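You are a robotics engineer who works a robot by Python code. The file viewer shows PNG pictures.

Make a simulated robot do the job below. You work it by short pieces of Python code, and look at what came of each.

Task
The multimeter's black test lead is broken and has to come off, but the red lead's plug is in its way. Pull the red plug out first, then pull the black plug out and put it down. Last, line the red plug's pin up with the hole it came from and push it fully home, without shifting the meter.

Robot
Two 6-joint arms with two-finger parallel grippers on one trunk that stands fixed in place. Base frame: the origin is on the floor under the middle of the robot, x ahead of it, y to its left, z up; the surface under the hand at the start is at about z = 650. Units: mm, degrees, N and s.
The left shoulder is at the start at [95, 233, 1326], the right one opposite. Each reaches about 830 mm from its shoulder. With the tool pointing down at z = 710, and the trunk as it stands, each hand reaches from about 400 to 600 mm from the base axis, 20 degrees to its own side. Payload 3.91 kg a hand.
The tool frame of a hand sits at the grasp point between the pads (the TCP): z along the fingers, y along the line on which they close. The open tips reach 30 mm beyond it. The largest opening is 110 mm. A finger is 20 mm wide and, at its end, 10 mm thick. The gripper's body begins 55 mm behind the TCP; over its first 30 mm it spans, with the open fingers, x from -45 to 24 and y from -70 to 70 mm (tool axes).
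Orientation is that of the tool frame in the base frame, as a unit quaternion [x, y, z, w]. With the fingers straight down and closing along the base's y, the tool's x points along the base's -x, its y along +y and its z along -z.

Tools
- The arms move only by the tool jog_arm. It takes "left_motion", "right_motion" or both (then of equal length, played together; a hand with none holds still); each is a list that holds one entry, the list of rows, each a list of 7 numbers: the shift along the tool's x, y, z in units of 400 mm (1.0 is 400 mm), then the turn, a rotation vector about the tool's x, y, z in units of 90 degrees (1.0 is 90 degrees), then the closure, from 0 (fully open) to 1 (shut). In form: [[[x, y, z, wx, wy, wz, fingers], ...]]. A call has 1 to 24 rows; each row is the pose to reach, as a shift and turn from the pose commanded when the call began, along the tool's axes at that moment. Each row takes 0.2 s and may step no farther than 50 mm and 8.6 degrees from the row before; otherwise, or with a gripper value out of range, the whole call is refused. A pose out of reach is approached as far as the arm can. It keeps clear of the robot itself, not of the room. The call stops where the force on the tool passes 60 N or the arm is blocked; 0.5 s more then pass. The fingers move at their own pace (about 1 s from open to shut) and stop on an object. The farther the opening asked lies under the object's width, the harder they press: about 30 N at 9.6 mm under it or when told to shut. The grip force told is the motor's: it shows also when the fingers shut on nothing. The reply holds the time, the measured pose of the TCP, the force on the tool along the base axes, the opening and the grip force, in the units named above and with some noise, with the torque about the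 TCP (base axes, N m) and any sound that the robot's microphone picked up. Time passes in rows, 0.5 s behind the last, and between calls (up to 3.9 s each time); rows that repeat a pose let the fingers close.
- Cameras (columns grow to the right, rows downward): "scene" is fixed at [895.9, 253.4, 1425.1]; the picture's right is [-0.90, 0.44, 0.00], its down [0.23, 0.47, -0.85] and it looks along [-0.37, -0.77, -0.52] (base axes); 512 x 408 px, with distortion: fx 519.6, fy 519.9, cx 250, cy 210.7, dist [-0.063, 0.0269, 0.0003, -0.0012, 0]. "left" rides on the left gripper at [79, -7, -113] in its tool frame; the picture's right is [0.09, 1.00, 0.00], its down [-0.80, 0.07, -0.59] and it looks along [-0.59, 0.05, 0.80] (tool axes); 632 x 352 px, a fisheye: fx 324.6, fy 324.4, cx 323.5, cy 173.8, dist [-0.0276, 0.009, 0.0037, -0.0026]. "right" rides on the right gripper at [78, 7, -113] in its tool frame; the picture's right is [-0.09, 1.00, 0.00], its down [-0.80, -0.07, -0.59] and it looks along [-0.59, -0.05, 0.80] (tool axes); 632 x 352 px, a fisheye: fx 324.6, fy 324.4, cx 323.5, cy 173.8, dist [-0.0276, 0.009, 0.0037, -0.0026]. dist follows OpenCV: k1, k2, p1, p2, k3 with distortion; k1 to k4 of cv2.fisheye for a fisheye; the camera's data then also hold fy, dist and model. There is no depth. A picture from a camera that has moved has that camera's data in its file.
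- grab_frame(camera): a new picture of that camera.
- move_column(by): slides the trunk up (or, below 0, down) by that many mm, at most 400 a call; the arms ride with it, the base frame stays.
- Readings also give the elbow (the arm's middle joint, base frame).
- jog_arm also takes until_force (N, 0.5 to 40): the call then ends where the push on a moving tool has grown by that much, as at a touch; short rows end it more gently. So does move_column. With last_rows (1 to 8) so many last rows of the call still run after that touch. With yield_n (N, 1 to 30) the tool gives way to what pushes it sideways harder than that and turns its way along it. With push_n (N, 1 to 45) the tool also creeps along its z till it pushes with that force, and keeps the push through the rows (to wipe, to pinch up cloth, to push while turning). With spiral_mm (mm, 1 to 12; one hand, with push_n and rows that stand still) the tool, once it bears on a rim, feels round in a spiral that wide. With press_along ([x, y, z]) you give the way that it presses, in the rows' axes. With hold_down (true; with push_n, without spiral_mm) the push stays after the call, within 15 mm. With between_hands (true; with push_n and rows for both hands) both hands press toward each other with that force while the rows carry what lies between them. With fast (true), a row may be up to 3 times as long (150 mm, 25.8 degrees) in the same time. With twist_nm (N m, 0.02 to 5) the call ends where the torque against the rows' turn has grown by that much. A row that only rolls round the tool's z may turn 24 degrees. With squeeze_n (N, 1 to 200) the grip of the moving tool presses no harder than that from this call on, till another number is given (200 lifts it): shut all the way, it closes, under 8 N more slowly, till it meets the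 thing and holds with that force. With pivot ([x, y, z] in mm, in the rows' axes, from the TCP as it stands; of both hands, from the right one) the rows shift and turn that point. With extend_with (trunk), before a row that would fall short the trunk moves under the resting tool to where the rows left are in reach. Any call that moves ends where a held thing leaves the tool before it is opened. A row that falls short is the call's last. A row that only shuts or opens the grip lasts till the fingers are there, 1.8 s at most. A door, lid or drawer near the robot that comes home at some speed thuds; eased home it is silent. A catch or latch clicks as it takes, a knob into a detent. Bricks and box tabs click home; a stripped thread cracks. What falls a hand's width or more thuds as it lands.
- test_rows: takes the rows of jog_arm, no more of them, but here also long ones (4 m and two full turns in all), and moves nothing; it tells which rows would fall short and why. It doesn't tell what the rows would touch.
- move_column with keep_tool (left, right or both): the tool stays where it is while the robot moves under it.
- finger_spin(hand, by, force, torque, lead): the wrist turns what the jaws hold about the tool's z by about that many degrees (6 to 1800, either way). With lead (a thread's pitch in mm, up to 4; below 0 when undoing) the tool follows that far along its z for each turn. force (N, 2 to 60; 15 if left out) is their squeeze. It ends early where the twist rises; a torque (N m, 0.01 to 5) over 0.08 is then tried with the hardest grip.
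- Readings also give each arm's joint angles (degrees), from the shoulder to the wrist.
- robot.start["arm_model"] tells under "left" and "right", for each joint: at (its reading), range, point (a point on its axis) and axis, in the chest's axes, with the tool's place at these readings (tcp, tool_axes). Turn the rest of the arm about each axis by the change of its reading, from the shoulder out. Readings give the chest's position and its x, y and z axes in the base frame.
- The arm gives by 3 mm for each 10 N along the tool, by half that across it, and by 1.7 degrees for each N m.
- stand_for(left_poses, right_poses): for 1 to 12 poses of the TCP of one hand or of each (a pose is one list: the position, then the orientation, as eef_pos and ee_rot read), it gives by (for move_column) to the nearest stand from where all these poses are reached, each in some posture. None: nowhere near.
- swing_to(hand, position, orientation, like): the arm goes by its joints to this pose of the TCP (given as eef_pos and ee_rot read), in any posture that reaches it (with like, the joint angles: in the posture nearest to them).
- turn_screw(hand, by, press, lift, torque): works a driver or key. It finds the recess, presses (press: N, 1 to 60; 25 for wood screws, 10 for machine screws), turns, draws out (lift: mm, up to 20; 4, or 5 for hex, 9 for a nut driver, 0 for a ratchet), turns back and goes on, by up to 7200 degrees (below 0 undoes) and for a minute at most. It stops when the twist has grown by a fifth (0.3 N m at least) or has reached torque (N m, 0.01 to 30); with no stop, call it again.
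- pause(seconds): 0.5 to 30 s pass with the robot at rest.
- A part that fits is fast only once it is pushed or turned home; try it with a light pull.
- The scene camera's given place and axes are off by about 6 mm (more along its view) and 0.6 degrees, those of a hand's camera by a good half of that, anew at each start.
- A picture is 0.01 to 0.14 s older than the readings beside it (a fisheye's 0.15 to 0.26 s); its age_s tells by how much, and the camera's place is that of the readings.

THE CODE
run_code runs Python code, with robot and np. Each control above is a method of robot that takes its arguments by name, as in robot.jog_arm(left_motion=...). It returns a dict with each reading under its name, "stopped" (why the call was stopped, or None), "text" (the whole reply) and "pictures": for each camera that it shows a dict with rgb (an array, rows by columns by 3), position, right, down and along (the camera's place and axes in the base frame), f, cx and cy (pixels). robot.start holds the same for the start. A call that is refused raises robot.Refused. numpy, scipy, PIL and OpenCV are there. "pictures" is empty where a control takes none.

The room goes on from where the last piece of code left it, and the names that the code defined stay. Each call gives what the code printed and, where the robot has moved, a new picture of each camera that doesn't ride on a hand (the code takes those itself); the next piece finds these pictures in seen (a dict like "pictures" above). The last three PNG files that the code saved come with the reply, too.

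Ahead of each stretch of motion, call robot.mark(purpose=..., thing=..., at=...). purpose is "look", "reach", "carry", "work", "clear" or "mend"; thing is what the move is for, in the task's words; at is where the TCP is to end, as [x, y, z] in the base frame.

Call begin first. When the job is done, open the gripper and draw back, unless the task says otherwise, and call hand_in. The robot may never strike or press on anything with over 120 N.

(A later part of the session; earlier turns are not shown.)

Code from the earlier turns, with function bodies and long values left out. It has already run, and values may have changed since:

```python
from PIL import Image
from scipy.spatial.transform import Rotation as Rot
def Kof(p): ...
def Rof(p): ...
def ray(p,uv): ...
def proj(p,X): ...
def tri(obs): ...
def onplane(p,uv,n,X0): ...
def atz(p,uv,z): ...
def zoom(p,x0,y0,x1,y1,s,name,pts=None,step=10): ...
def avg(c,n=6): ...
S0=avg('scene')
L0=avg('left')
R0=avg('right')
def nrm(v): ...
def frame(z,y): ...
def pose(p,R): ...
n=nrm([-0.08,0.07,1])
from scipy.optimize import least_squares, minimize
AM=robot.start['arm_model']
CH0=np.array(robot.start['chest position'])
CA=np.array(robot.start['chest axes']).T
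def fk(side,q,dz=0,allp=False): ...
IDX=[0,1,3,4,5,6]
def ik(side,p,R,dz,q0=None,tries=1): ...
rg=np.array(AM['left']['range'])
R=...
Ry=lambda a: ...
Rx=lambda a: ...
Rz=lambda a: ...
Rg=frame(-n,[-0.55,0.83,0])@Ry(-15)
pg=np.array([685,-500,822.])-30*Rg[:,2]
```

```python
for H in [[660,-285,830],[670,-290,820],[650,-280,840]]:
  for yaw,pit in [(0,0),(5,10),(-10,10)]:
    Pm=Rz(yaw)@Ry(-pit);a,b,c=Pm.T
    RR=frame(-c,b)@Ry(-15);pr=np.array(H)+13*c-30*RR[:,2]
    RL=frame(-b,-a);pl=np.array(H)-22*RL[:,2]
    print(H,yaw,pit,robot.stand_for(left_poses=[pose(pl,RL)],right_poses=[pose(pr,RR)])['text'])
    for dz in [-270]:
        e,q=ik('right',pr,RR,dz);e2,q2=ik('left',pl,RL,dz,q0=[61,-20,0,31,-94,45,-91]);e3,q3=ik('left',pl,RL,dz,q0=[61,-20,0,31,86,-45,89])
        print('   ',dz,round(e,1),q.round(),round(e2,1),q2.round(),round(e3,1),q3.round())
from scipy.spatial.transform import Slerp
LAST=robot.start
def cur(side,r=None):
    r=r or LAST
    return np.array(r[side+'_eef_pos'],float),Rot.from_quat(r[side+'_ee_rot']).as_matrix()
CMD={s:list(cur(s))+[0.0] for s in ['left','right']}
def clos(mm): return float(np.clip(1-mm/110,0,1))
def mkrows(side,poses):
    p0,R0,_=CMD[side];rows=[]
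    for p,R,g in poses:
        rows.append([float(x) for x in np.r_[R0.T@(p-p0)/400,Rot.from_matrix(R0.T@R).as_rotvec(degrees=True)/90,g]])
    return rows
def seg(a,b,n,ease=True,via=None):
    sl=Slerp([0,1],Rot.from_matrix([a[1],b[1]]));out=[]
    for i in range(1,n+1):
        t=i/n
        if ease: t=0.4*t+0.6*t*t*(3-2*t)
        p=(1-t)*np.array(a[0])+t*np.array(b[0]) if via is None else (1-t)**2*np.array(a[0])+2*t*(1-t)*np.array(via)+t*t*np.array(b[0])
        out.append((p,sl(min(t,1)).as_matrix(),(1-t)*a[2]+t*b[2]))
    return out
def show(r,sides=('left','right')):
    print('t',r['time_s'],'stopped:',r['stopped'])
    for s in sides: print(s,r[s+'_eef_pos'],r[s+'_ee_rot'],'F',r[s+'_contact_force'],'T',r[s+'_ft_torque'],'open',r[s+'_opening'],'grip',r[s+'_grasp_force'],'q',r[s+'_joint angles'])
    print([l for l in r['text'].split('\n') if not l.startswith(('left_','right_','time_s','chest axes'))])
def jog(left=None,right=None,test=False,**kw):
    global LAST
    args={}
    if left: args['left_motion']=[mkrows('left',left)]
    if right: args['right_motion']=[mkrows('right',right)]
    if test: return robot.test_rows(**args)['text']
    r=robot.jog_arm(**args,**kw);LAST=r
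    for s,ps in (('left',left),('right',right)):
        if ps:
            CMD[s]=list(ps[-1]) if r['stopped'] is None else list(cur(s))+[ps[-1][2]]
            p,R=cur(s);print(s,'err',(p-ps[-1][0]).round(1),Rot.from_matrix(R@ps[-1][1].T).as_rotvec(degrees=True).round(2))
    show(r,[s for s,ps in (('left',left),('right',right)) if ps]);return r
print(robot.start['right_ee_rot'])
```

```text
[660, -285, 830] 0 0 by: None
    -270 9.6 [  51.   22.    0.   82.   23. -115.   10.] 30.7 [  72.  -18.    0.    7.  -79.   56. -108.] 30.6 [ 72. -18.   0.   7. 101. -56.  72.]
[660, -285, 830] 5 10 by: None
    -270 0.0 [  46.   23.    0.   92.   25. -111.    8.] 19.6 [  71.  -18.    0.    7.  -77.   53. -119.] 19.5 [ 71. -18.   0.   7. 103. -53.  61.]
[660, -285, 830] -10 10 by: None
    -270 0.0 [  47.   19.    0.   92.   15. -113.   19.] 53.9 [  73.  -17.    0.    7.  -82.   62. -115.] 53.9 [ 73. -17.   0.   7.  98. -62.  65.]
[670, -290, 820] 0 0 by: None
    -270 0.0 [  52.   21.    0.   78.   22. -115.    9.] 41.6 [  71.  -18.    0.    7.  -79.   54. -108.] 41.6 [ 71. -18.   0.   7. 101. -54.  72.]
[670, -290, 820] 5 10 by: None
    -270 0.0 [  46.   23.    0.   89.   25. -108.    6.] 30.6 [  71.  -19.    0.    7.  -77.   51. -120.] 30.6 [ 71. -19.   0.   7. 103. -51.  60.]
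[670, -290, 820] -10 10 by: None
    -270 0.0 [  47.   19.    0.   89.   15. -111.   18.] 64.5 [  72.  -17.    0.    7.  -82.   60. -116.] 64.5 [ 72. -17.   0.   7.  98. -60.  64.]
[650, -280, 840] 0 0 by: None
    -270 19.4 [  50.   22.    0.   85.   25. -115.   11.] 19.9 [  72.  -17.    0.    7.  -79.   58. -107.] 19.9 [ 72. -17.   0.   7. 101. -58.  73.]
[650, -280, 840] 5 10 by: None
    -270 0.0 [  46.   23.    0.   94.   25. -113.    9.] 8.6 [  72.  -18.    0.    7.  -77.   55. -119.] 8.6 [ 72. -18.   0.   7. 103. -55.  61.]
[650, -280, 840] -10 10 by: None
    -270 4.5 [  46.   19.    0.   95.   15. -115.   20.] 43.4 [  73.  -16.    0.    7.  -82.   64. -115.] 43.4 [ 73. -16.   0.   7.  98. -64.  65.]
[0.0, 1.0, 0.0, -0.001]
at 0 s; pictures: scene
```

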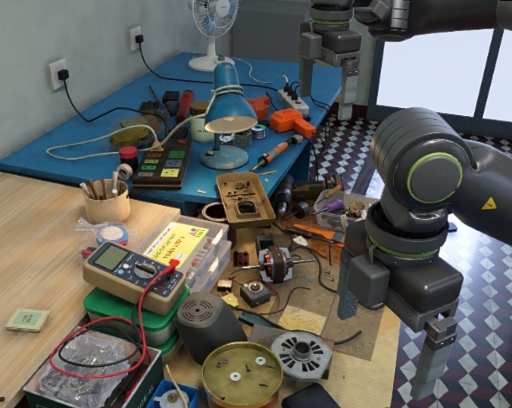

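```python
for dz in [-270]:
  for H in [[660,-260,830],[640,-270,830],[620,-280,830],[680,-240,830],[650,-250,830]]:
    for yaw in [10,20,30]:
      for dn in [0,15]:
        a,b,c=Rz(yaw).T
        z=-b*np.cos(np.radians(dn))-c*np.sin(np.radians(dn))
        RL=frame(z,-a);pl=np.array(H)-22*RL[:,2]
        e2,q2=ik('left',pl,RL,dz,q0=[61,-20,0,31,-94,45,-91])
        if e2<1: print(dz,H,yaw,dn,q2.round(),robot.stand_for(left_poses=[pose(pl,RL)])['text'])
```

```text
-270 [660, -260, 830] 10 0 [  68.  -17.    0.   11.  -77.   53. -109.] by: -500.0
-270 [660, -260, 830] 10 15 [  64.  -18.    0.   31. -111.   53.  -77.] by: -400.0
-270 [660, -260, 830] 20 0 [ 52. -21.   0.  39. -98.  42. -91.] by: -500.0
-270 [660, -260, 830] 20 15 [  54.  -22.    0.   46. -127.   48.  -63.] by: -400.0
-270 [640, -270, 830] 10 0 [ 58. -19.   0.  29. -90.  51. -97.] by: -500.0
-270 [640, -270, 830] 10 15 [  59.  -20.    0.   39. -117.   55.  -72.] by: -400.0
-270 [620, -280, 830] 10 0 [ 53. -22.   0.  38. -98.  51. -91.] by: -500.0
-270 [620, -280, 830] 10 15 [  55.  -23.    0.   46. -123.   56.  -69.] by: -500.0
-270 [680, -240, 830] 10 15 [  68.  -15.    0.   22. -104.   54.  -84.] by: None
-270 [680, -240, 830] 20 0 [ 56. -18.   0.  34. -92.  44. -94.] by: -500.0
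-270 [680, -240, 830] 20 15 [  57.  -19.    0.   42. -122.   48.  -66.] by: -400.0
-270 [680, -240, 830] 30 0 [  48.  -22.    0.   46. -105.   34.  -84.] by: -500.0
-270 [680, -240, 830] 30 15 [  51.  -23.    0.   52. -138.   43.  -53.] by: -500.0
-270 [650, -250, 830] 10 0 [ 58. -17.   0.  30. -90.  53. -96.] by: -500.0
-270 [650, -250, 830] 10 15 [  58.  -18.    0.   40. -116.   56.  -73.] by: -400.0
-270 [650, -250, 830] 20 0 [  48.  -22.    0.   46. -103.   44.  -86.] by: -500.0
-270 [650, -250, 830] 20 15 [  50.  -22.    0.   53. -130.   51.  -61.] by: -500.0
at 0 s; pictures: scene
```

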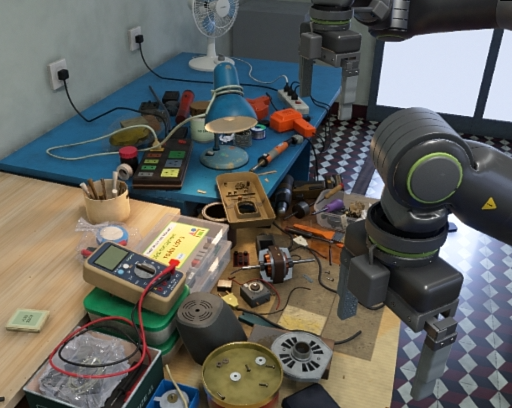

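```python
ppre=pg-40*Rg[:,2]+25*n
robot.mark(purpose='reach',thing='red plug',at=[float(x) for x in pg])
r=robot.move_column(by=-270);LAST=r;show(r)
CMD={s:list(cur(s))+[0.0] for s in ['left','right']}
R1=avg('right',4);L1=avg('left',4)
path=seg(CMD['right'],(ppre,Rg,clos(30)),11,via=[560,-480,885])
print(ppre,jog(right=path,test=True))
Image.fromarray(R1['rgb']).resize((1264,704),Image.BICUBIC).save('a.png')
Image.fromarray(L1['rgb']).resize((1264,704),Image.BICUBIC).save('b.png')
```

```text
t 3.9 stopped: None
left [604.5, -18.6, 784.3] [0.0, 1.0, 0.001, -0.001] F [0.3, -0.1, -0.6] T [0.0, 0.02, 0.02] open 110.1 grip 0.1 q [56.7, -16.9, 0.0, 61.5, -4.1, -115.6, 24.0]
right [403.7, -442.4, 872.0] [0.0, 1.0, 0.0, -0.001] F [-0.4, 0.3, 0.6] T [-0.02, 0.03, 0.01] open 109.5 grip 0.0 q [17.4, 72.1, 0.0, 116.3, 82.1, -112.6, 31.6]
['trunk travel left (down, up): [-543.0, 397.0]', 'chest position: [3.5, -1.9, 1048.0]']
[ 662.53578389 -503.55701765  913.5884655 ] right hand would fall short: row 2, 3, 4, 5, 6 (row 2: joint 5 at its end (1 is at the shoulder); short by 13.0 mm and 1.0 degrees; another posture of the arm reaches the last pose; with extend_with the robot looks for a place from which the rows are in reach)
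at 4 s; pictures: scene, a.png, b.png
```

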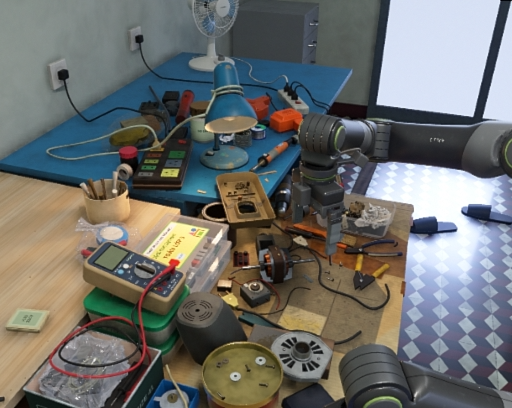

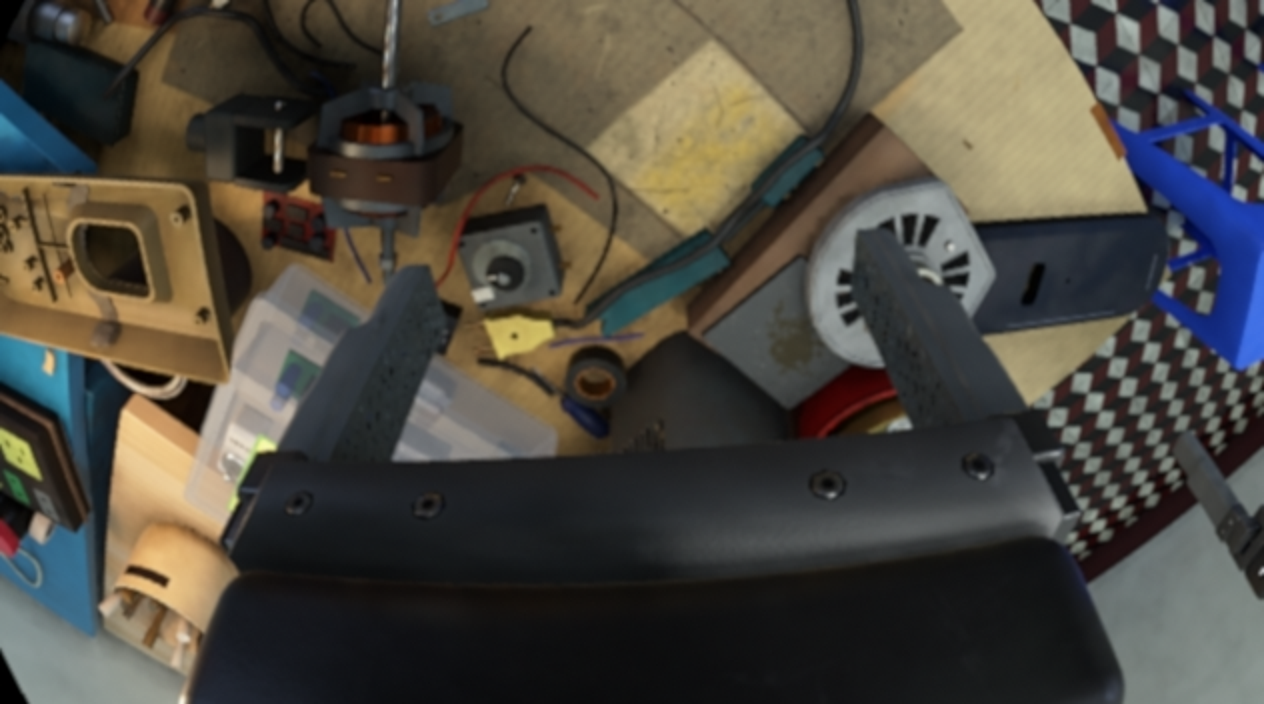

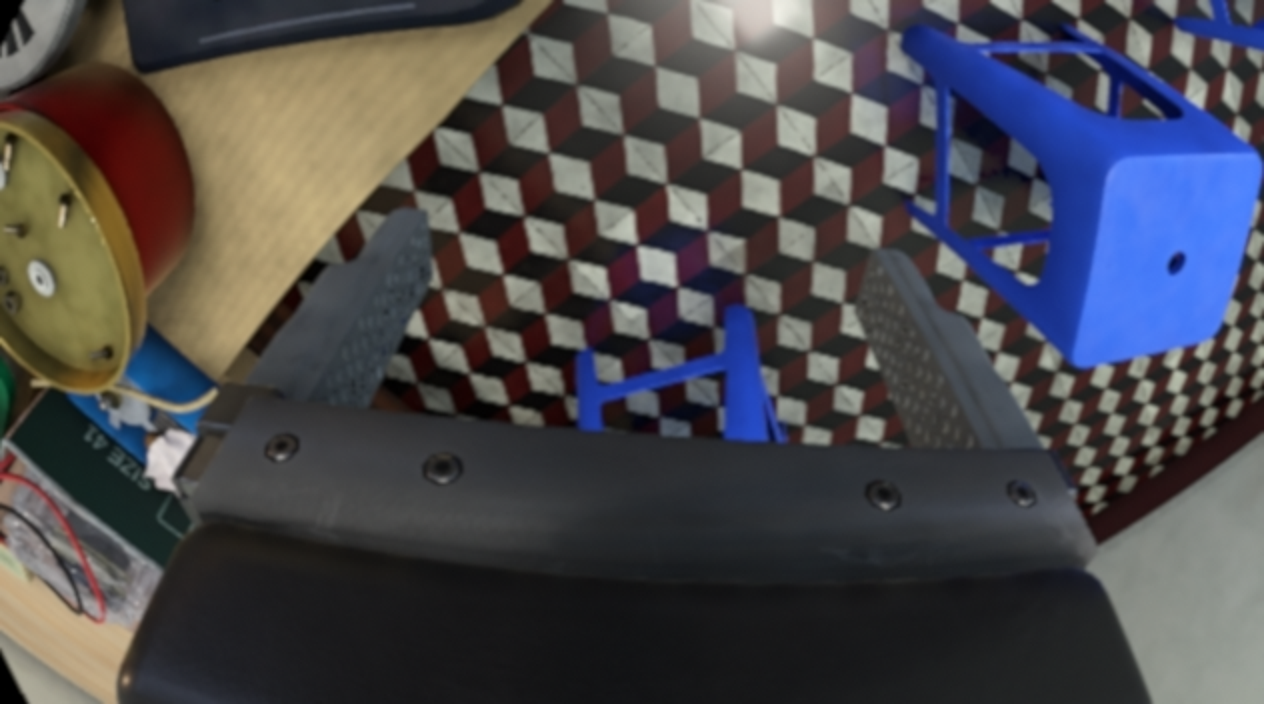

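```python
DZ=-270
def jpath(side,p1,R1_,g1,nn,q1=None,start=None,q0=None):
    p0,R0_,g0=start or CMD[side]
    e,qa=ik(side,p0,R0_,DZ,q0=q0 if q0 is not None else LAST[side+'_joint angles'])
    e1,qb=ik(side,p1,R1_,DZ,q0=qa if q1 is None else q1)
    print('ik',round(e,1),qa.round(),round(e1,1),qb.round())
    da=p0-fk(side,qa,DZ)[0];db=p1-fk(side,qb,DZ)[0];out=[]
    for i in range(1,nn+1):
        t=i/nn;t=0.4*t+0.6*t*t*(3-2*t)
        p,R=fk(side,(1-t)*qa+t*qb,DZ)
        out.append((p+(1-t)*da+t*db,Rot.from_matrix(R).as_matrix(),(1-t)*g0+t*g1))
    out[-1]=(np.array(p1),R1_,g1)
    return out
def steps(side,path):
    pr=CMD[side]
    for p in path:
        print(p[0].round(),p[1][:,2].round(2),round(np.linalg.norm(p[0]-pr[0]),1),round(np.degrees(Rot.from_matrix(pr[1].T@p[1]).magnitude()),1));pr=p
path=jpath('right',ppre,Rg,clos(30),11);steps('right',path);print(jog(right=path,test=True))
```

```text
ik 0.0 [  18.   71.    0.  115.   81. -114.   31.] 0.0 [  58.   47.    0.   55.   42. -104.  -44.]
[ 422. -449.  876.] [ 0.03  0.01 -1.  ] 19.3 2.5
[ 447. -458.  881.] [ 0.09  0.02 -1.  ] 27.7 3.5
[ 477. -470.  888.] [ 0.14  0.04 -0.99] 32.9 4.0
[ 509. -482.  895.] [ 0.2   0.05 -0.98] 35.0 4.3
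[ 541. -494.  901.] [ 0.24  0.06 -0.97] 34.4 4.3
[ 571. -503.  906.] [ 0.27  0.07 -0.96] 31.7 4.3
[ 598. -509.  909.] [ 0.29  0.07 -0.95] 27.8 4.4
[ 621. -511.  911.] [ 0.3   0.07 -0.95] 23.4 4.4
[ 640. -510.  913.] [ 0.3   0.07 -0.95] 18.9 4.2
[ 654. -507.  913.] [ 0.3   0.08 -0.95] 14.3 3.7
[ 663. -504.  914.] [ 0.29  0.08 -0.95] 9.4 2.6
every row is in reach
at 4 s; pictures: scene
```

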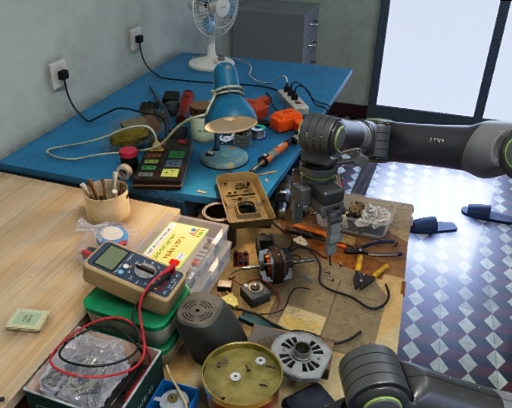

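```python
r=jog(right=path)
R2=avg('right',6);S2=avg('scene',6)
Image.fromarray(R2['rgb']).resize((1264,704),Image.BICUBIC).save('a.png')
zoom(R2,190,20,410,190,5,'b.png')
zoom(S2,70,180,230,335,7,'c.png')
```

```text
right err [-0.9  0.3  1.8] [ 0.    0.08 -0.21]
t 7.3 stopped: None
right [661.6, -503.3, 915.4] [-0.289, 0.945, -0.007, 0.152] F [0.5, -0.2, 0.2] T [-0.03, -0.03, 0.02] open 29.8 grip 0.1 q [56.8, 47.2, 0.0, 57.6, 43.1, -104.9, -42.3]
["right joints allow a turn about the tool's z of: [210.0, -120.0]", 'trunk travel left (down, up): [-543.0, 397.0]', 'chest position: [5.2, -2.0, 1049.2]']
at 7 s; pictures: scene, a.png, b.png, c.png
```

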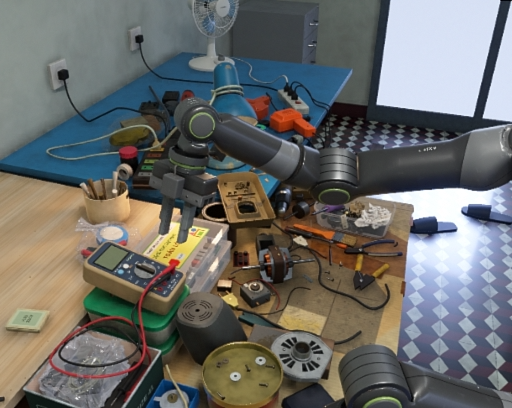

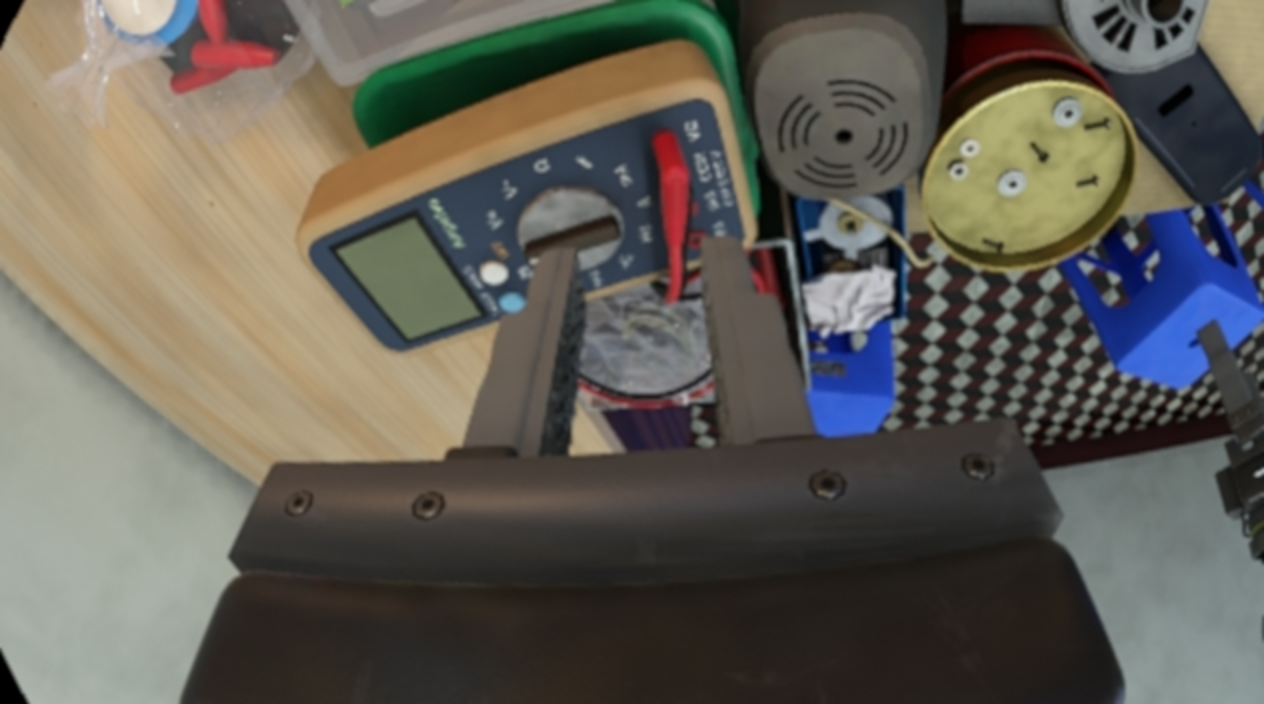

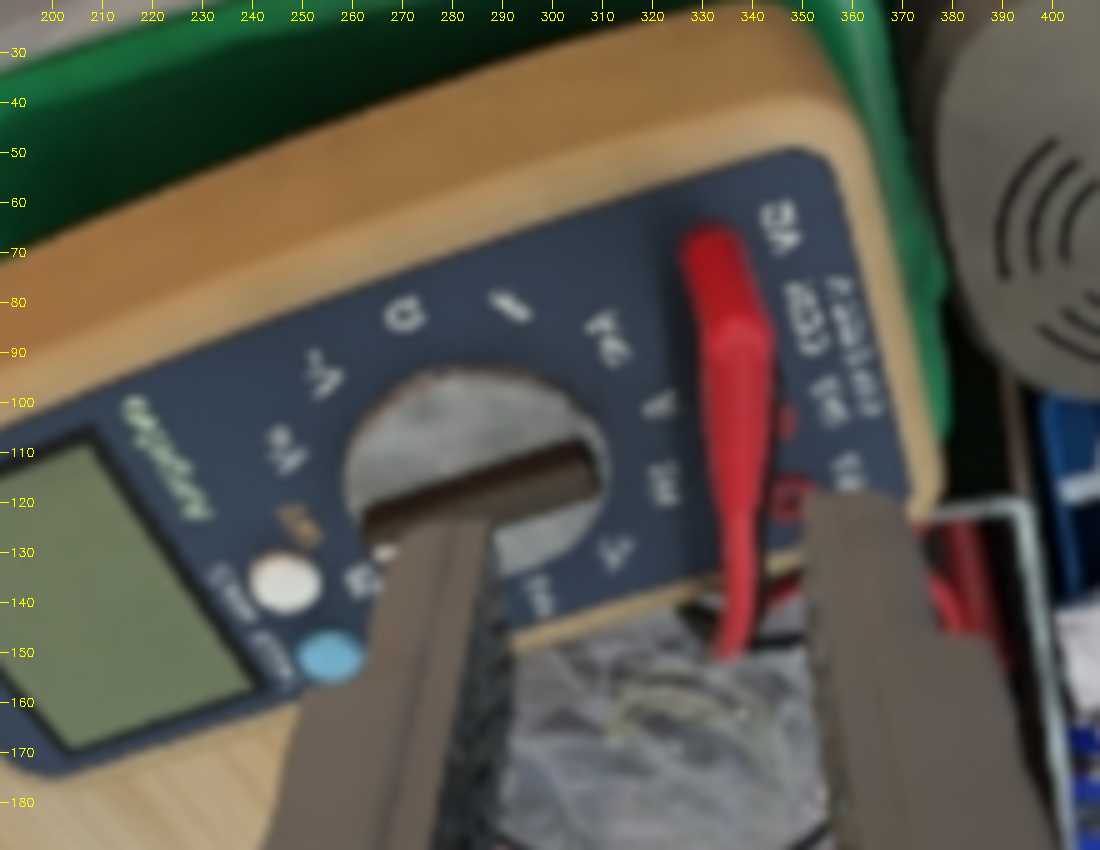

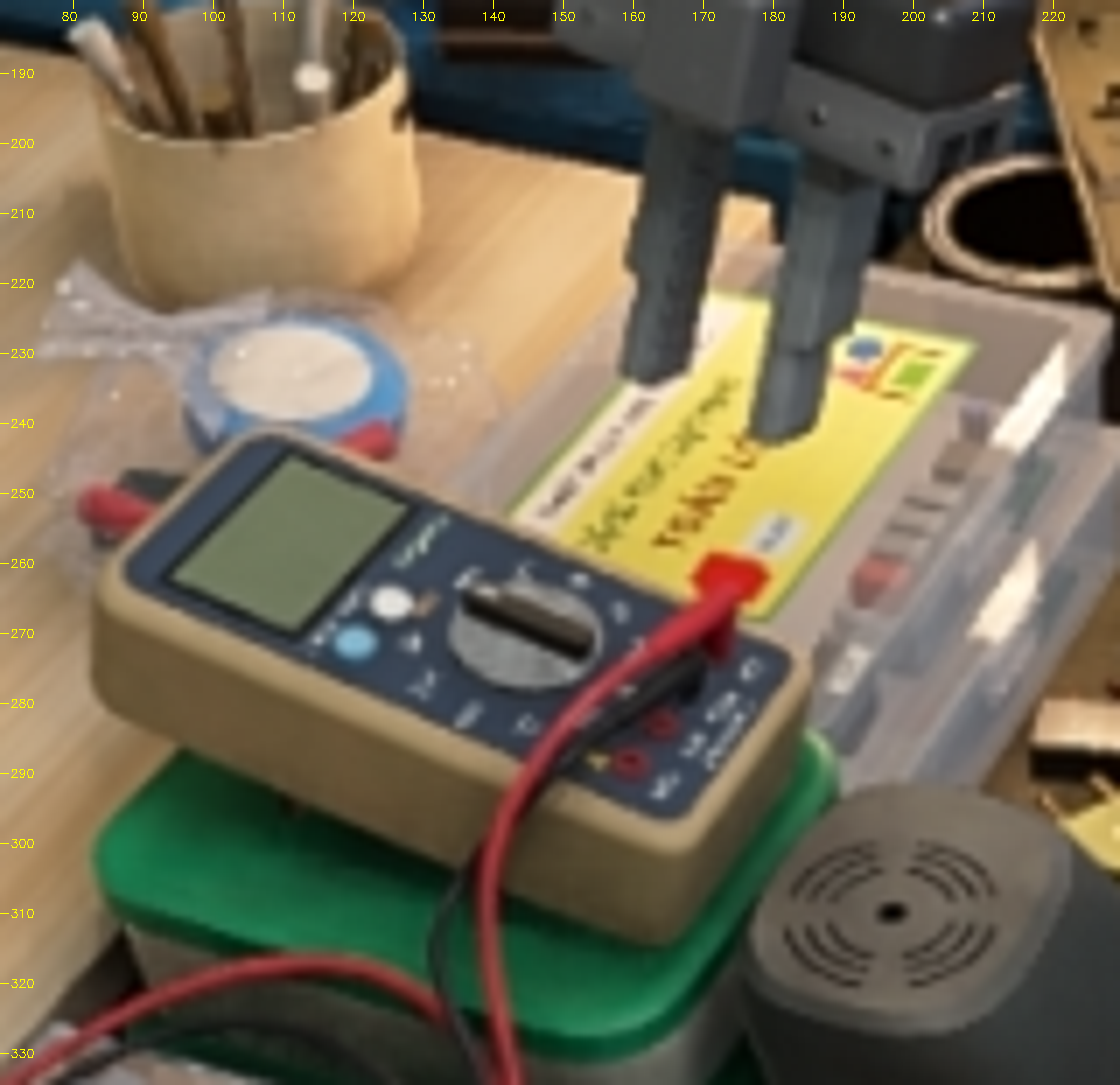

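```python
zoom(R2,400,30,570,150,7,'a.png')
zoom(R2,255,105,395,175,9,'b.png')
a=np.hstack([np.array(Image.fromarray(R1['rgb']).crop(b).resize((600,800),Image.BICUBIC)) for b in [(180,105,240,185),(410,105,470,185)]]);Image.fromarray(a).save('c.png')
def tool2base(r,side,x):
    p,R=cur(side,r);return np.array(x,float)@R.T+p
r2=r
for sx in [10,7,-7,-10]:
    print(sx,proj(R2,tool2base(r2,'right',[[sx,-15,30],[sx,15,30],[sx,-22,30],[sx,22,30],[sx,-55,30],[sx,55,30]])).round(1).tolist(),proj(S2,tool2base(r2,'right',[[sx,-15,30],[sx,22,30]])).round(1).tolist())
```

```text
10 [[292.6, 113.3], [354.5, 108.5], [278.5, 114.7], [368.8, 107.6], [215.9, 121.7], [434.0, 104.7]] [[176.5, 235.6], [192.7, 243.2]]
7 [[293.5, 118.8], [354.7, 114.0], [279.5, 120.1], [369.0, 113.1], [217.3, 126.8], [433.6, 110.1]] [[175.5, 236.0], [191.8, 243.6]]
-7 [[297.1, 143.0], [355.8, 138.7], [283.7, 144.1], [369.4, 137.8], [223.8, 149.6], [431.4, 134.2]] [[171.0, 237.8], [187.4, 245.6]]
-10 [[297.9, 148.0], [356.0, 143.7], [284.6, 149.0], [369.5, 142.8], [225.1, 154.2], [430.9, 139.1]] [[170.0, 238.2], [186.5, 246.0]]
at 7 s; pictures: a.png, b.png, c.png
```

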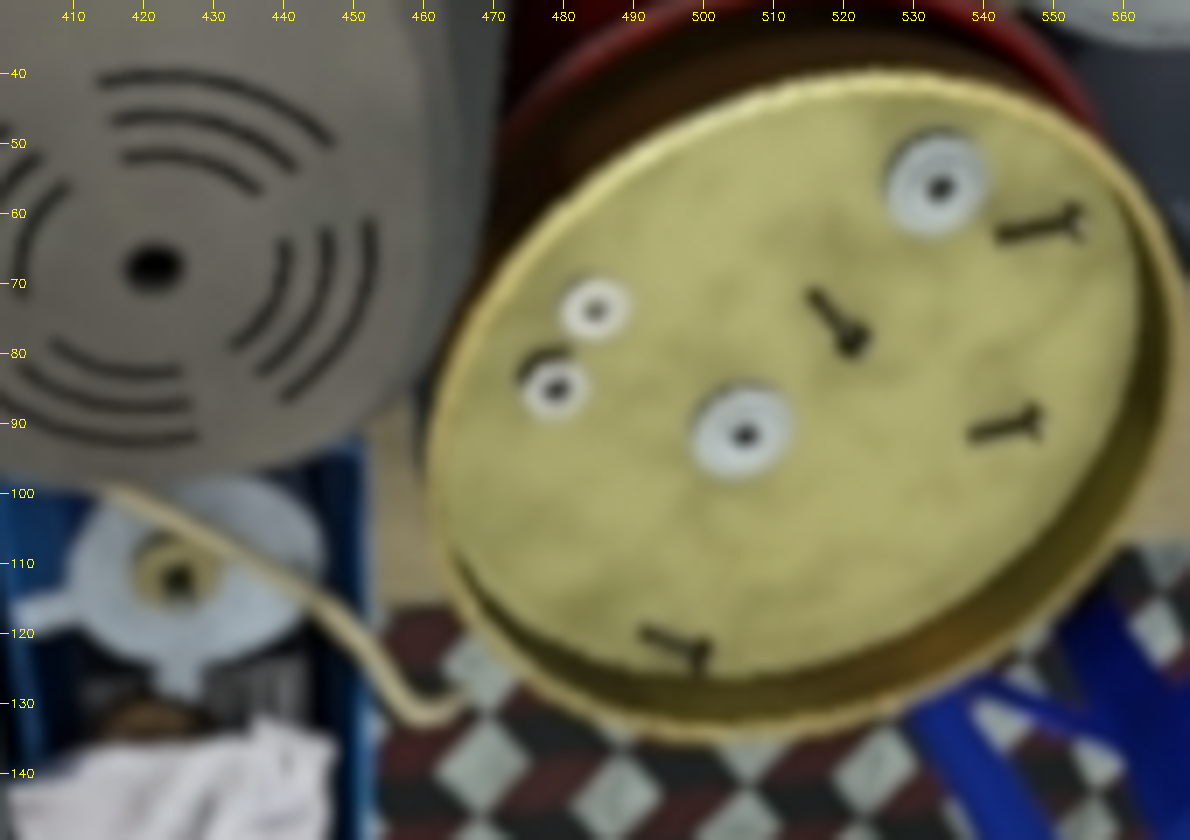

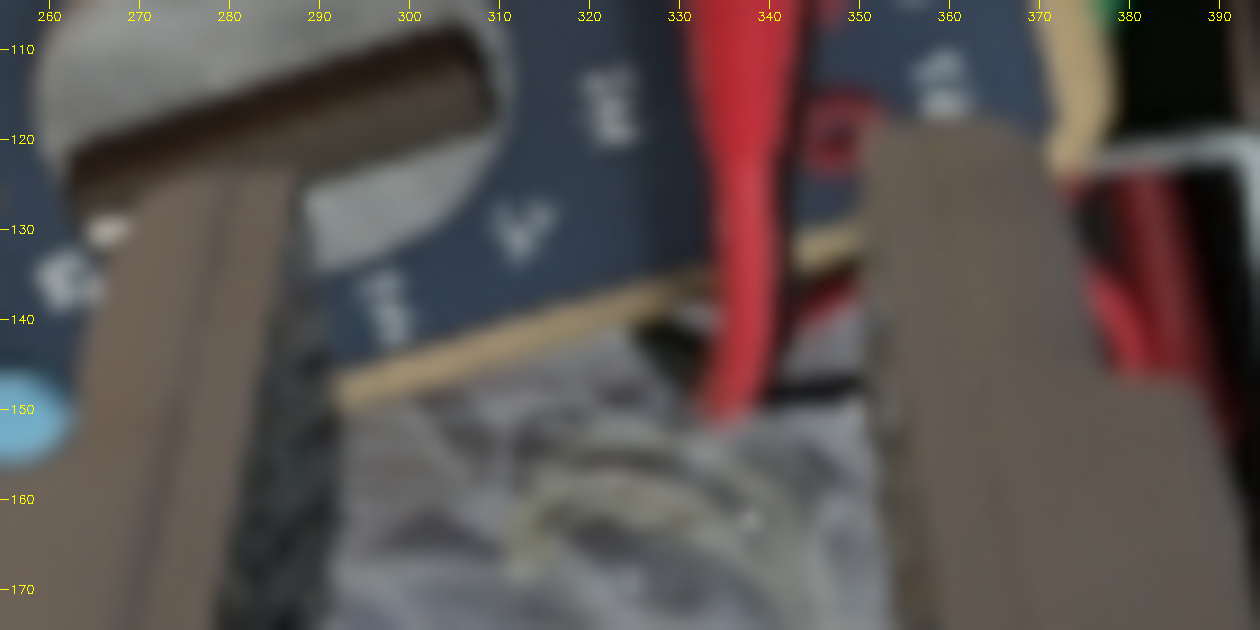

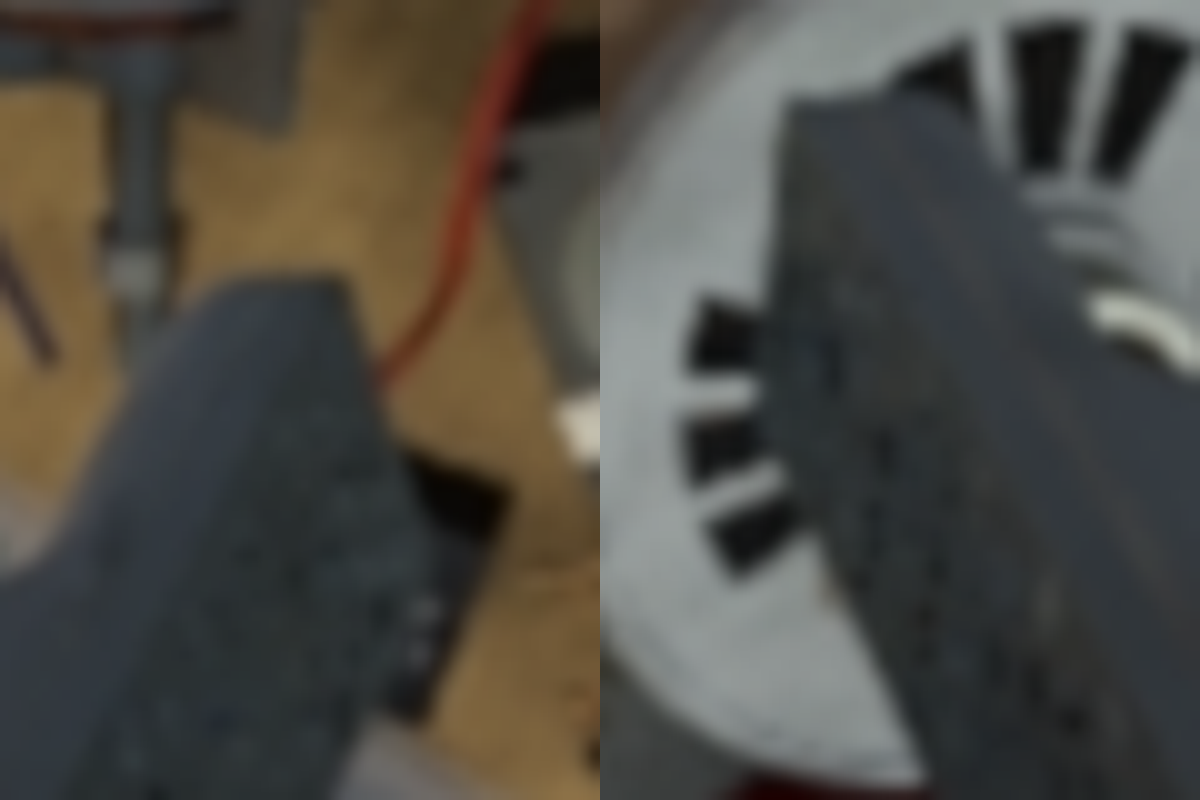

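```python
def blob(p,uv,rad,sign):
    g=p['rgb'].astype(float).mean(2)*sign;u,v=uv
    for it in range(5):
        Y,Xx=np.mgrid[int(v-rad-2):int(v+rad+3),int(u-rad-2):int(u+rad+3)]
        m=np.clip(rad+.5-np.hypot(Xx-u,Y-v),0,1);w=g[Y,Xx];lo,hi=w[m>0].min(),w[m>0].max()
        w=np.clip((w-(lo+.45*(hi-lo)))/(hi-lo),0,.3)*m;u,v=(w*Xx).sum()/w.sum(),(w*Y).sum()/w.sum()
    return (round(u,2),round(v,2))
IM={'S':(S0,'scene'),'L0':(L0,'left'),'L1':(L1,'left'),'R0':(R0,'right'),'R1':(R1,'right'),'R2':(R2,'right')}
OB={
'spk':{'S':blob(S0,(197,309.7),3,-1),'L0':blob(L0,(67.5,72.7),3,-1),'R0':blob(R0,(346.3,164.5),3,-1),'R2':blob(R2,(421.5,67.8),6,-1)},
'wash1':{'S':(235,376.3),'L0':(144,48.3),'R0':(410,139.2),'R2':(505.6,91.4),'L1':blob(L1,(20,139),2,-1)},
'wash2':{'S':(260.3,360.3),'L0':(134.5,15),'R0':(405,114.3),'R2':(533.4,56.1)},
'white':{'S':blob(S0,(125.3,265.6),4,1),'L0':blob(L0,(23,142),4,1),'R2':blob(R2,(246.6,136.2),8,1)},
'blue':{'S':(120.2,271.2),'L0':(29,149),'R2':(255.7,151)},
'lcd1':{'S':(111.6,269.8),'L0':(28.3,155.3),'R2':(240.7,156.8)},
'lcd2':{'S':(93.6,261.7),'L0':(22.7,168.7),'R2':(204.3,169.9)},
'lcd3':{'S':(111,244.3),'L0':(3.6,148.3),'R2':(167.2,125)},
'lcd4':{'S':(127.9,251.5),'L0':(9.7,134.6),'R2':(207,107.6)},
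'jack4':{'S':(159.3,288.2),'L0':(45,115),'R0':(327.3,203),'R2':(347.2,119.3)},
'ohm':{'S':blob(S0,(152.3,262.3),2.5,1),'R0':blob(R0,(289,204),3,1),'R2':blob(R2,(270.3,82.5),6,1),'L0':blob(L0,(18,113),2,1)},
'diode':{'S':blob(S0,(158.2,266.7),2.5,1),'R0':blob(R0,(295.7,200.3),3,1),'R2':blob(R2,(291.5,80.7),6,1)},
'vohm':{'S':blob(S0,(176.8,275),2.5,1),'R0':blob(R0,(309.7,185),3.5,1),'R2':blob(R2,(345.5,65),7,1),'L0':blob(L0,(30,90.7),3,1)},
'degc':{'S':blob(S0,(144.8,283),2.5,1),'R2':blob(R2,(312.7,130),5,1),'L0':blob(L0,(38.3,134.7),2.5,1)},
'reddot':{'S':(174,262),'L0':(13.3,69.7),'R0':(254.6,160.6)},
'yplug':{'S':blob(S0,(229,299.5),1.5,-1),'R0':blob(R0,(280.7,88.2),2,-1),'R1':blob(R1,(257.7,166.7),2.5,-1)},
'boxc':{'S':(160,350.5),'L0':(103.5,111.5),'R0':(365,189),'R2':(394,120.5)},
}
print(OB)
CAMT={'right':dict(R2),'left':dict(L0)}
for s,p,rr in (('right',R2,r2),('left',L0,robot.start)):
    pp,RR=cur(s,rr);c=CAMT[s];c['position']=RR.T@(p['position']-pp)
    for k in ['right','down','along']: c[k]=RR.T@p[k]
    print(c['position'],Rof(c).round(3))
def corr(p,d):
    R=Rof(p);q=dict(p);q['position']=p['position']+R.T@d[:3]
    R2_=Rot.from_rotvec(np.radians(d[3:])).as_matrix()@R;q['right'],q['down'],q['along']=R2_;return q
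TIPS=[('right',1,-54.75,(214.3,131.8)),('right',-1,-54.75,(223,162)),('right',1,54.75,(428,114.5)),('right',-1,54.75,(425.5,146)),('right',1,-14.9,(287.6,123.2)),('right',1,14.9,(350.2,118.2)),
('left',1,-55,(212,104)),('left',1,55,(436,126))]
def BA():
    names=list(OB);ims=[k for k in IM if k!='S']
    X0=np.array([tri([(IM[i][0],uv) for i,uv in OB[k].items()])[0] for k in names])
    def unpack(x):
        D={'scene':x[:6],'left':x[6:12],'right':x[12:18]};tz,tw=x[18:20]
        E={k:x[20+6*i:26+6*i] for i,k in enumerate(ims)};E['S']=np.zeros(6)
        return D,tz,tw,E,x[20+6*len(ims):].reshape(-1,3)
    def f(x,verbose=False):
        D,tz,tw,E,Xs=unpack(x);res=[D['scene']/[5,5,8,.5,.5,.5],D['left']/[3,3,4,.35,.35,.35],D['right']/[3,3,4,.35,.35,.35],[(tz-29.5)/1,(tw-9.5)/.7]]
        for k in ims: res.append(E[k]/[.5,.5,.5,.1,.1,.1])
        for i,(p,c) in IM.items():
            q=corr(p,D[c]+E[i]);js=[j for j,k in enumerate(names) if i in OB[k]]
            e=proj(q,Xs[js])-np.array([OB[names[j]][i] for j in js]);res.append(e.ravel()/.35)
            if verbose: print(i,{names[j]:e[m].round(1).tolist() for m,j in enumerate(js) if abs(e[m]).max()>.5})
        for s,sx,y,uv in TIPS:
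            e=proj(corr(CAMT[s],D[s]),[sx*tw,y,tz])[0]-uv;res.append(e/1.)
            if verbose: print(s,e.round(1),end=';')
        return np.concatenate(res)
    x0=np.r_[np.zeros(18),30,10,np.zeros(6*len(ims)),X0.ravel()]
    s=least_squares(f,x0,loss='soft_l1',f_scale=2);f(s.x,True)
    D,tz,tw,E,Xs=unpack(s.x);cov=np.linalg.inv(s.jac.T@s.jac);sd=np.sqrt(np.diag(cov))
    print('\n',{k:v.round(2) for k,v in D.items()},tz,tw,s.cost,sd[:20].round(2))
    for k,x,e in zip(names,Xs,sd[20+6*len(ims):].reshape(-1,3)): print(k,x.round(1),e.round(1))
    return D,{i:corr(p,D[c]+E[i]) for i,(p,c) in IM.items()},dict(zip(names,Xs))
D,C,X=BA()
pts=np.array([X[k] for k in ['jack4','lcd1','lcd2','lcd3','lcd4','ohm','diode','vohm','degc']])
u,s,vt=np.linalg.svd(pts-pts.mean(0));print(vt,s)
zoom(S2,145,215,205,255,16,'a.png',pts=proj(C['S'],tool2base(r2,'right',[[sx,y,30] for sx in (-10,10) for y in (-22,-15,15,22)])))
```

```text
{'spk': {'S': (np.float64(196.98), np.float64(309.83)), 'L0': (np.float64(67.59), np.float64(72.92)), 'R0': (np.float64(346.49), np.float64(164.68)), 'R2': (np.float64(421.53), np.float64(67.72))}, 'wash1': {'S': (235, 376.3), 'L0': (144, 48.3), 'R0': (410, 139.2), 'R2': (505.6, 91.4), 'L1': (np.float64(19.36), np.float64(139.49))}, 'wash2': {'S': (260.3, 360.3), 'L0': (134.5, 15), 'R0': (405, 114.3), 'R2': (533.4, 56.1)}, 'white': {'S': (np.float64(125.46), np.float64(265.54)), 'L0': (np.float64(23.01), np.float64(142.24)), 'R2': (np.float64(246.51), np.float64(136.36))}, 'blue': {'S': (120.2, 271.2), 'L0': (29, 149), 'R2': (255.7, 151)}, 'lcd1': {'S': (111.6, 269.8), 'L0': (28.3, 155.3), 'R2': (240.7, 156.8)}, 'lcd2': {'S': (93.6, 261.7), 'L0': (22.7, 168.7), 'R2': (204.3, 169.9)}, 'lcd3': {'S': (111, 244.3), 'L0': (3.6, 148.3), 'R2': (167.2, 125)},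 'lcd4': {'S': (127.9, 251.5), 'L0': (9.7, 134.6), 'R2': (207, 107.6)}, 'jack4': {'S': (159.3, 288.2), 'L0': (45, 115), 'R0': (327.3, 203), 'R2': (347.2, 119.3)}, 'ohm': {'S': (np.float64(152.61), np.float64(262.26)), 'R0': (np.float64(285.8), np.float64(201.08)), 'R2': (np.float64(270.4), np.float64(82.53)), 'L0': (np.float64(17.51), np.float64(112.92))}, 'diode': {'S': (np.float64(158.28), np.float64(267.0)), 'R0': (np.float64(295.79), np.float64(200.31)), 'R2': (np.float64(291.81), np.float64(80.92))}, 'vohm': {'S': (np.float64(176.52), np.float64(275.16)), 'R0': (np.float64(309.94), np.float64(184.85)), 'R2': (np.float64(346.07), np.float64(64.73)), 'L0': (np.float64(30.09), np.float64(91.07))}, 'degc': {'S': (np.float64(144.68), np.float64(283.1)), 'R2': (np.float64(312.69), np.float64(130.37)), 'L0': (np.float64(38.81), np.float64(135.65))}, 'reddot': {'S': (174, 262), 'L0': (13.3, 69.7), 'R0': (254.6, 160.6)}, 'yplug': {'S': (np.float64(228.59), np.float64(300.52)), 'R0': (np.float64(280.74), np.float64(88.33)), 'R1': (np.float64(256.79), np.float64(167.59))}, 'boxc': {'S': (160, 350.5), 'L0': (103.5, 111.5), 'R0': (365, 189), 'R2': (394, 120.5)}}
[  77.17211031    6.11822218 -112.07427336] [[-0.088  0.996  0.001]
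 [-0.8   -0.07  -0.595]
 [-0.593 -0.053  0.803]]
[  78.42605535   -5.87394465 -112.95534789] [[ 0.088  0.996  0.002]
 [-0.801  0.071 -0.595]
 [-0.593  0.051  0.804]]
S {'lcd4': [0.0, 0.6]}
L0 {'lcd4': [-0.6, -0.1], 'degc': [0.5, -7.5]}
L1 {}
R0 {'ohm': [2.9, 3.3]}
R1 {}
R2 {}
right [-0.4 -0.6];right [-0.2 -0.5];right [ 0.2 -0.1];right [-0.2  0.5];right [1.5 0.2];right [-0.6  0.4];left [0.  1.1];left [-0.2 -1.4];
 {'scene': array([ 1.67,  1.53,  2.46,  0.39, -0.65,  0.09]), 'left': array([-0.74, -0.46,  5.09,  0.15, -0.  ,  0.45]), 'right': array([ 1.31, -3.5 , -3.38, -0.01, -0.28, -0.07])} 28.965773031417427 9.537977784115508 87.31336272153642 [3.54 3.63 2.35 0.22 0.21 0.21 0.63 0.92 1.17 0.2  0.17 0.13 0.54 0.8
 1.04 0.16 0.15 0.15 0.96 0.25]
spk [ 661.3 -419.7  770.2] [0.9 0.8 1.3]
wash1 [ 646.  -290.3  720.4] [0.9 0.9 1.4]
wash2 [ 591.2 -302.6  720.6] [0.9 0.8 1.4]
white [ 757.7 -527.   829.9] [1.2 0.8 1.4]
blue [ 770.7 -514.5  830.2] [1.2 0.8 1.4]
lcd1 [ 784.  -523.7  831.3] [1.2 0.9 1.5]
lcd2 [ 809.6 -549.7  840.1] [1.3 0.9 1.5]
lcd3 [ 767.5 -591.   839.8] [1.3 0.9 1.5]
lcd4 [ 742.5 -564.7  830.5] [1.2 0.8 1.5]
jack4 [ 715.8 -459.7  810.7] [1.  0.8 1.4]
ohm [ 706.  -528.8  819. ] [1.1 0.7 1.5]
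diode [ 700.1 -515.1  815.5] [1.  0.7 1.5]
vohm [ 673.3 -486.7  806.9] [0.9 0.7 1.4]
degc [ 736.9 -479.6  816.6] [1.1 0.8 1.4]
reddot [ 646.2 -590.3  757.2] [1.2 1.1 1.8]
yplug [ 546.8 -536.   655.2] [1.2 1.1 2.1]
boxc [ 746.5 -382.3  740.6] [1.  0.9 1.4]
[[ 0.70851315 -0.66875971  0.22532101]
 [ 0.68527205  0.72825657  0.00667668]
 [ 0.1685566  -0.14967568 -0.9742617 ]] [155.2482477   82.21801134   1.07685463]
at 7 s; pictures: a.png
```

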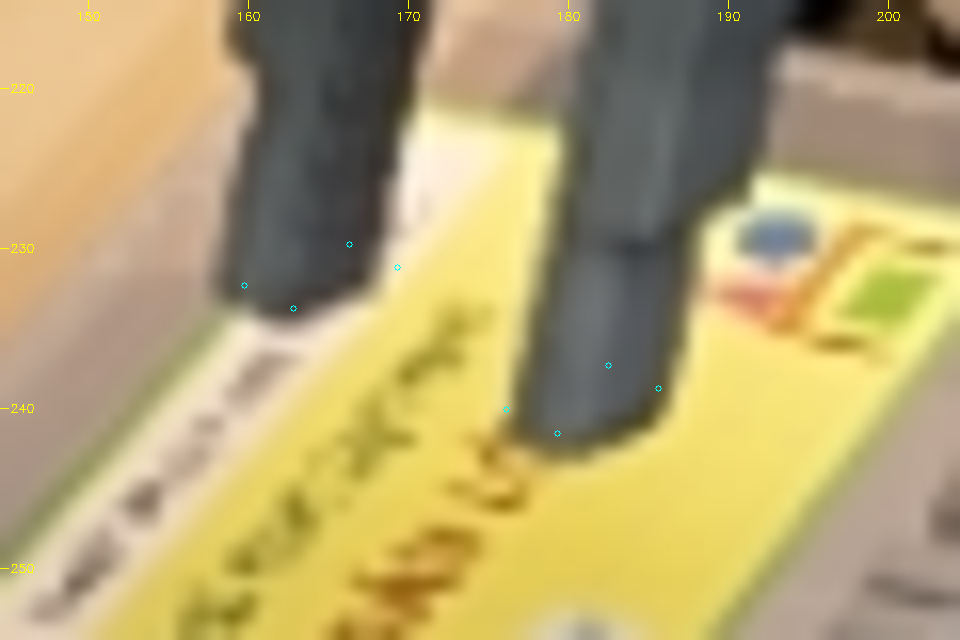

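```python
def meanpose(side,nn=8):
    rs=[robot.grab_frame(camera=side) for i in range(nn)]
    ps=[cur(side,r) for r in rs]
    ct=np.mean([R.T@(r['pictures'][side]['position']-p) for (p,R),r in zip(ps,rs)],0)
    return np.mean([p for p,R in ps],0),Rot.from_matrix([R for p,R in ps]).mean().as_matrix(),ct,np.std([p for p,R in ps],0)
g=robot.grab_frame(camera='right');print(g.keys(),g['text'])
try:
    for s in ['left','right']:
        m=meanpose(s);print(m)
except Exception as e: print(e)
print(R2['position'],g['pictures']['right']['position'])
```

```text
dict_keys(['stopped', 'text', 'taken', 'pictures']) taken
'left_eef_pos'
[ 564.9 -548.9  999.8] [ 564.9 -548.9  999.8]
at 7 s; pictures: none, as the robot has not moved
```

```python
rd={'R0':([403.1,-442.8,1141.8],[0,1,0,-.001]),'R1':([403.7,-442.4,872.0],[0,1,0,-.001]),'R2':(r2['right_eef_pos'],r2['right_ee_rot']),'L0':([605.1,-19.3,1054.3],[0,1,.001,-.001]),'L1':([604.5,-18.6,784.3],[0,1,.001,-.001])}
for k,(p,q) in rd.items():
    R=Rot.from_quat(q).as_matrix();print(k,R.T@(IM[k][0]['position']-p),(Rof(IM[k][0])@R).round(4).tolist())
print(robot.start['pictures'].keys())
CAMT['right']['position']=np.array([77.8,6.6,-112.9]);CAMT['left']['position']=np.array([78.6,-6.6,-113.])
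del OB['ohm']['R0'];del OB['degc']['L0']
D,C,X=BA()
pts=np.array([X[k] for k in ['jack4','lcd1','lcd2','lcd3','lcd4','ohm','diode','vohm','degc']])
u,s,vt=np.linalg.svd(pts-pts.mean(0));n=vt[2]*np.sign(vt[2][2]);O=pts.mean(0);print(n,s)
w=nrm(X['lcd1']+X['lcd2']-X['lcd3']-X['lcd4']);w=nrm(w-n*(w@n));ul=np.cross(w,n);print(w,ul)
j4=X['jack4'];j3=tri([(C['S'],(164,282.8)),(C['L0'],(39,108.3)),(C['R0'],(321.2,198.2))])[0];print(j3,(j4-j3)@w,(j4-X['vohm'])@w)
j1=j4-w*((j4-X['vohm'])@w);j2=(2*j1+j4)/3;print(j1,j2)
def circ(c,ax,rad,k=16):
    e1=nrm(np.cross(ax,[1,.3,.1]));e2=np.cross(ax,e1);t=np.linspace(0,2*np.pi,k,endpoint=False)
    return c+rad*(np.outer(np.cos(t),e1)+np.outer(np.sin(t),e2))
top=tri([(C['S'],(172,265.5)),(C['L0'],(20.5,100)),(C['R0'],(306.5,194)),(C['R2'],(337,88))]);print(top,(top[0]-j1)@np.array([w,ul,n]).T)
ad=nrm(w*np.cos(np.radians(15))+ul*np.sin(np.radians(15)))
mp=np.vstack([circ(j1,n,4.2),circ(j1+22*n,n,4.2),[j1+17.5*n+ad*t for t in (10,20,30,40)],circ(j4,n,4.2)])
zoom(R2,305,55,375,135,10,'a.png',pts=proj(C['R2'],mp))
zoom(S2,135,255,190,300,18,'b.png',pts=proj(C['S'],mp))
zoom(L0,10,85,60,135,16,'c.png',pts=proj(C['L0'],mp))
```

```text
R0 [  77.72724477    6.1        -113.54477276] [[-0.0881, 0.9961, -0.0008], [-0.8001, -0.0712, -0.5956], [-0.5934, -0.0518, 0.8033]]
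R1 [  79.22924177    7.         -114.54177076] [[-0.0857, 0.9963, -0.0017], [-0.8006, -0.0699, -0.5952], [-0.5931, -0.0497, 0.8036]]
R2 [  77.17211031    6.11822218 -112.07427336] [[-0.0876, 0.9962, 0.0012], [-0.8003, -0.0697, -0.5955], [-0.5931, -0.0532, 0.8034]]
L0 [  78.42605535   -5.87394465 -112.95534789] [[0.0876, 0.9962, 0.0017], [-0.8006, 0.0714, -0.5949], [-0.5927, 0.0508, 0.8038]]
L1 [  77.12645935   -6.57354065 -113.15934708] [[0.0877, 0.9961, -0.0007], [-0.8012, 0.0701, -0.5942], [-0.5919, 0.0527, 0.8043]]
dict_keys(['scene', 'right', 'left'])
S {'lcd4': [0.0, 0.6]}
L0 {'lcd4': [-0.5, -0.1]}
L1 {}
R0 {}
R1 {}
R2 {}
right [-0.4 -0.6];right [-0.2 -0.6];right [ 0.1 -0. ];right [-0.2  0.6];right [1.5 0.2];right [-0.6  0.4];left [0.1 1. ];left [-0.1 -1.3];
 {'scene': array([ 1.47,  2.24,  2.04,  0.39, -0.62,  0.11]), 'left': array([-0.21, -0.23,  5.27,  0.14, -0.05,  0.48]), 'right': array([ 0.86, -3.39, -2.38, -0.02, -0.3 , -0.03])} 28.931314032106187 9.534787637129948 16.065212435293315 [3.53 3.67 2.35 0.22 0.21 0.2  0.63 0.91 1.17 0.2  0.17 0.13 0.54 0.8
 1.04 0.16 0.15 0.15 0.97 0.26]
spk [ 662.2 -419.8  769.5] [0.9 0.8 1.3]
wash1 [ 646.7 -290.3  719.5] [0.9 0.9 1.4]
wash2 [ 591.9 -302.8  719.7] [0.9 0.8 1.4]
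white [ 758.7 -526.9  829.4] [1.1 0.8 1.4]
blue [ 771.7 -514.3  829.7] [1.2 0.8 1.4]
lcd1 [ 785.  -523.6  830.8] [1.2 0.9 1.4]
lcd2 [ 810.6 -549.5  839.6] [1.3 0.9 1.5]
lcd3 [ 768.5 -590.8  839.3] [1.3 0.9 1.5]
lcd4 [ 743.5 -564.6  830. ] [1.2 0.8 1.5]
jack4 [ 716.6 -459.8  810.1] [1.  0.7 1.4]
ohm [ 707.2 -528.6  818.5] [1.  0.7 1.4]
diode [ 700.9 -515.1  814.9] [1.  0.7 1.5]
vohm [ 674.2 -486.8  806.4] [0.9 0.7 1.4]
degc [ 737.8 -479.4  815.6] [1.1 0.8 1.4]
reddot [ 647.1 -590.7  756.4] [1.2 1.1 1.8]
yplug [ 547.5 -536.4  654.2] [1.2 1.1 2.1]
boxc [ 747.4 -382.3  739.9] [1.  0.9 1.5]
[-0.16747488  0.15250777  0.97400901] [155.28632382  82.18805075   1.2050318 ]
[0.71163897 0.70243633 0.01237632] [ 0.68229183 -0.69521549  0.22617092]
[ 704.00320467 -470.01764921  810.52416228] 16.183304721782847 49.23877364813578
[ 681.59097945 -494.35157669  809.47205262] [ 693.27105617 -482.82254215  809.67518425]
(array([ 679.09104421, -491.45857979,  828.31102001]), [array([ 0.7, -0.5]), array([0.5, 0. ]), array([0.8, 1.1]), array([-1.8, -2.8])]) [ 0.48625191  0.54388485 19.20920476]
at 7 s; pictures: a.png, b.png, c.png
```

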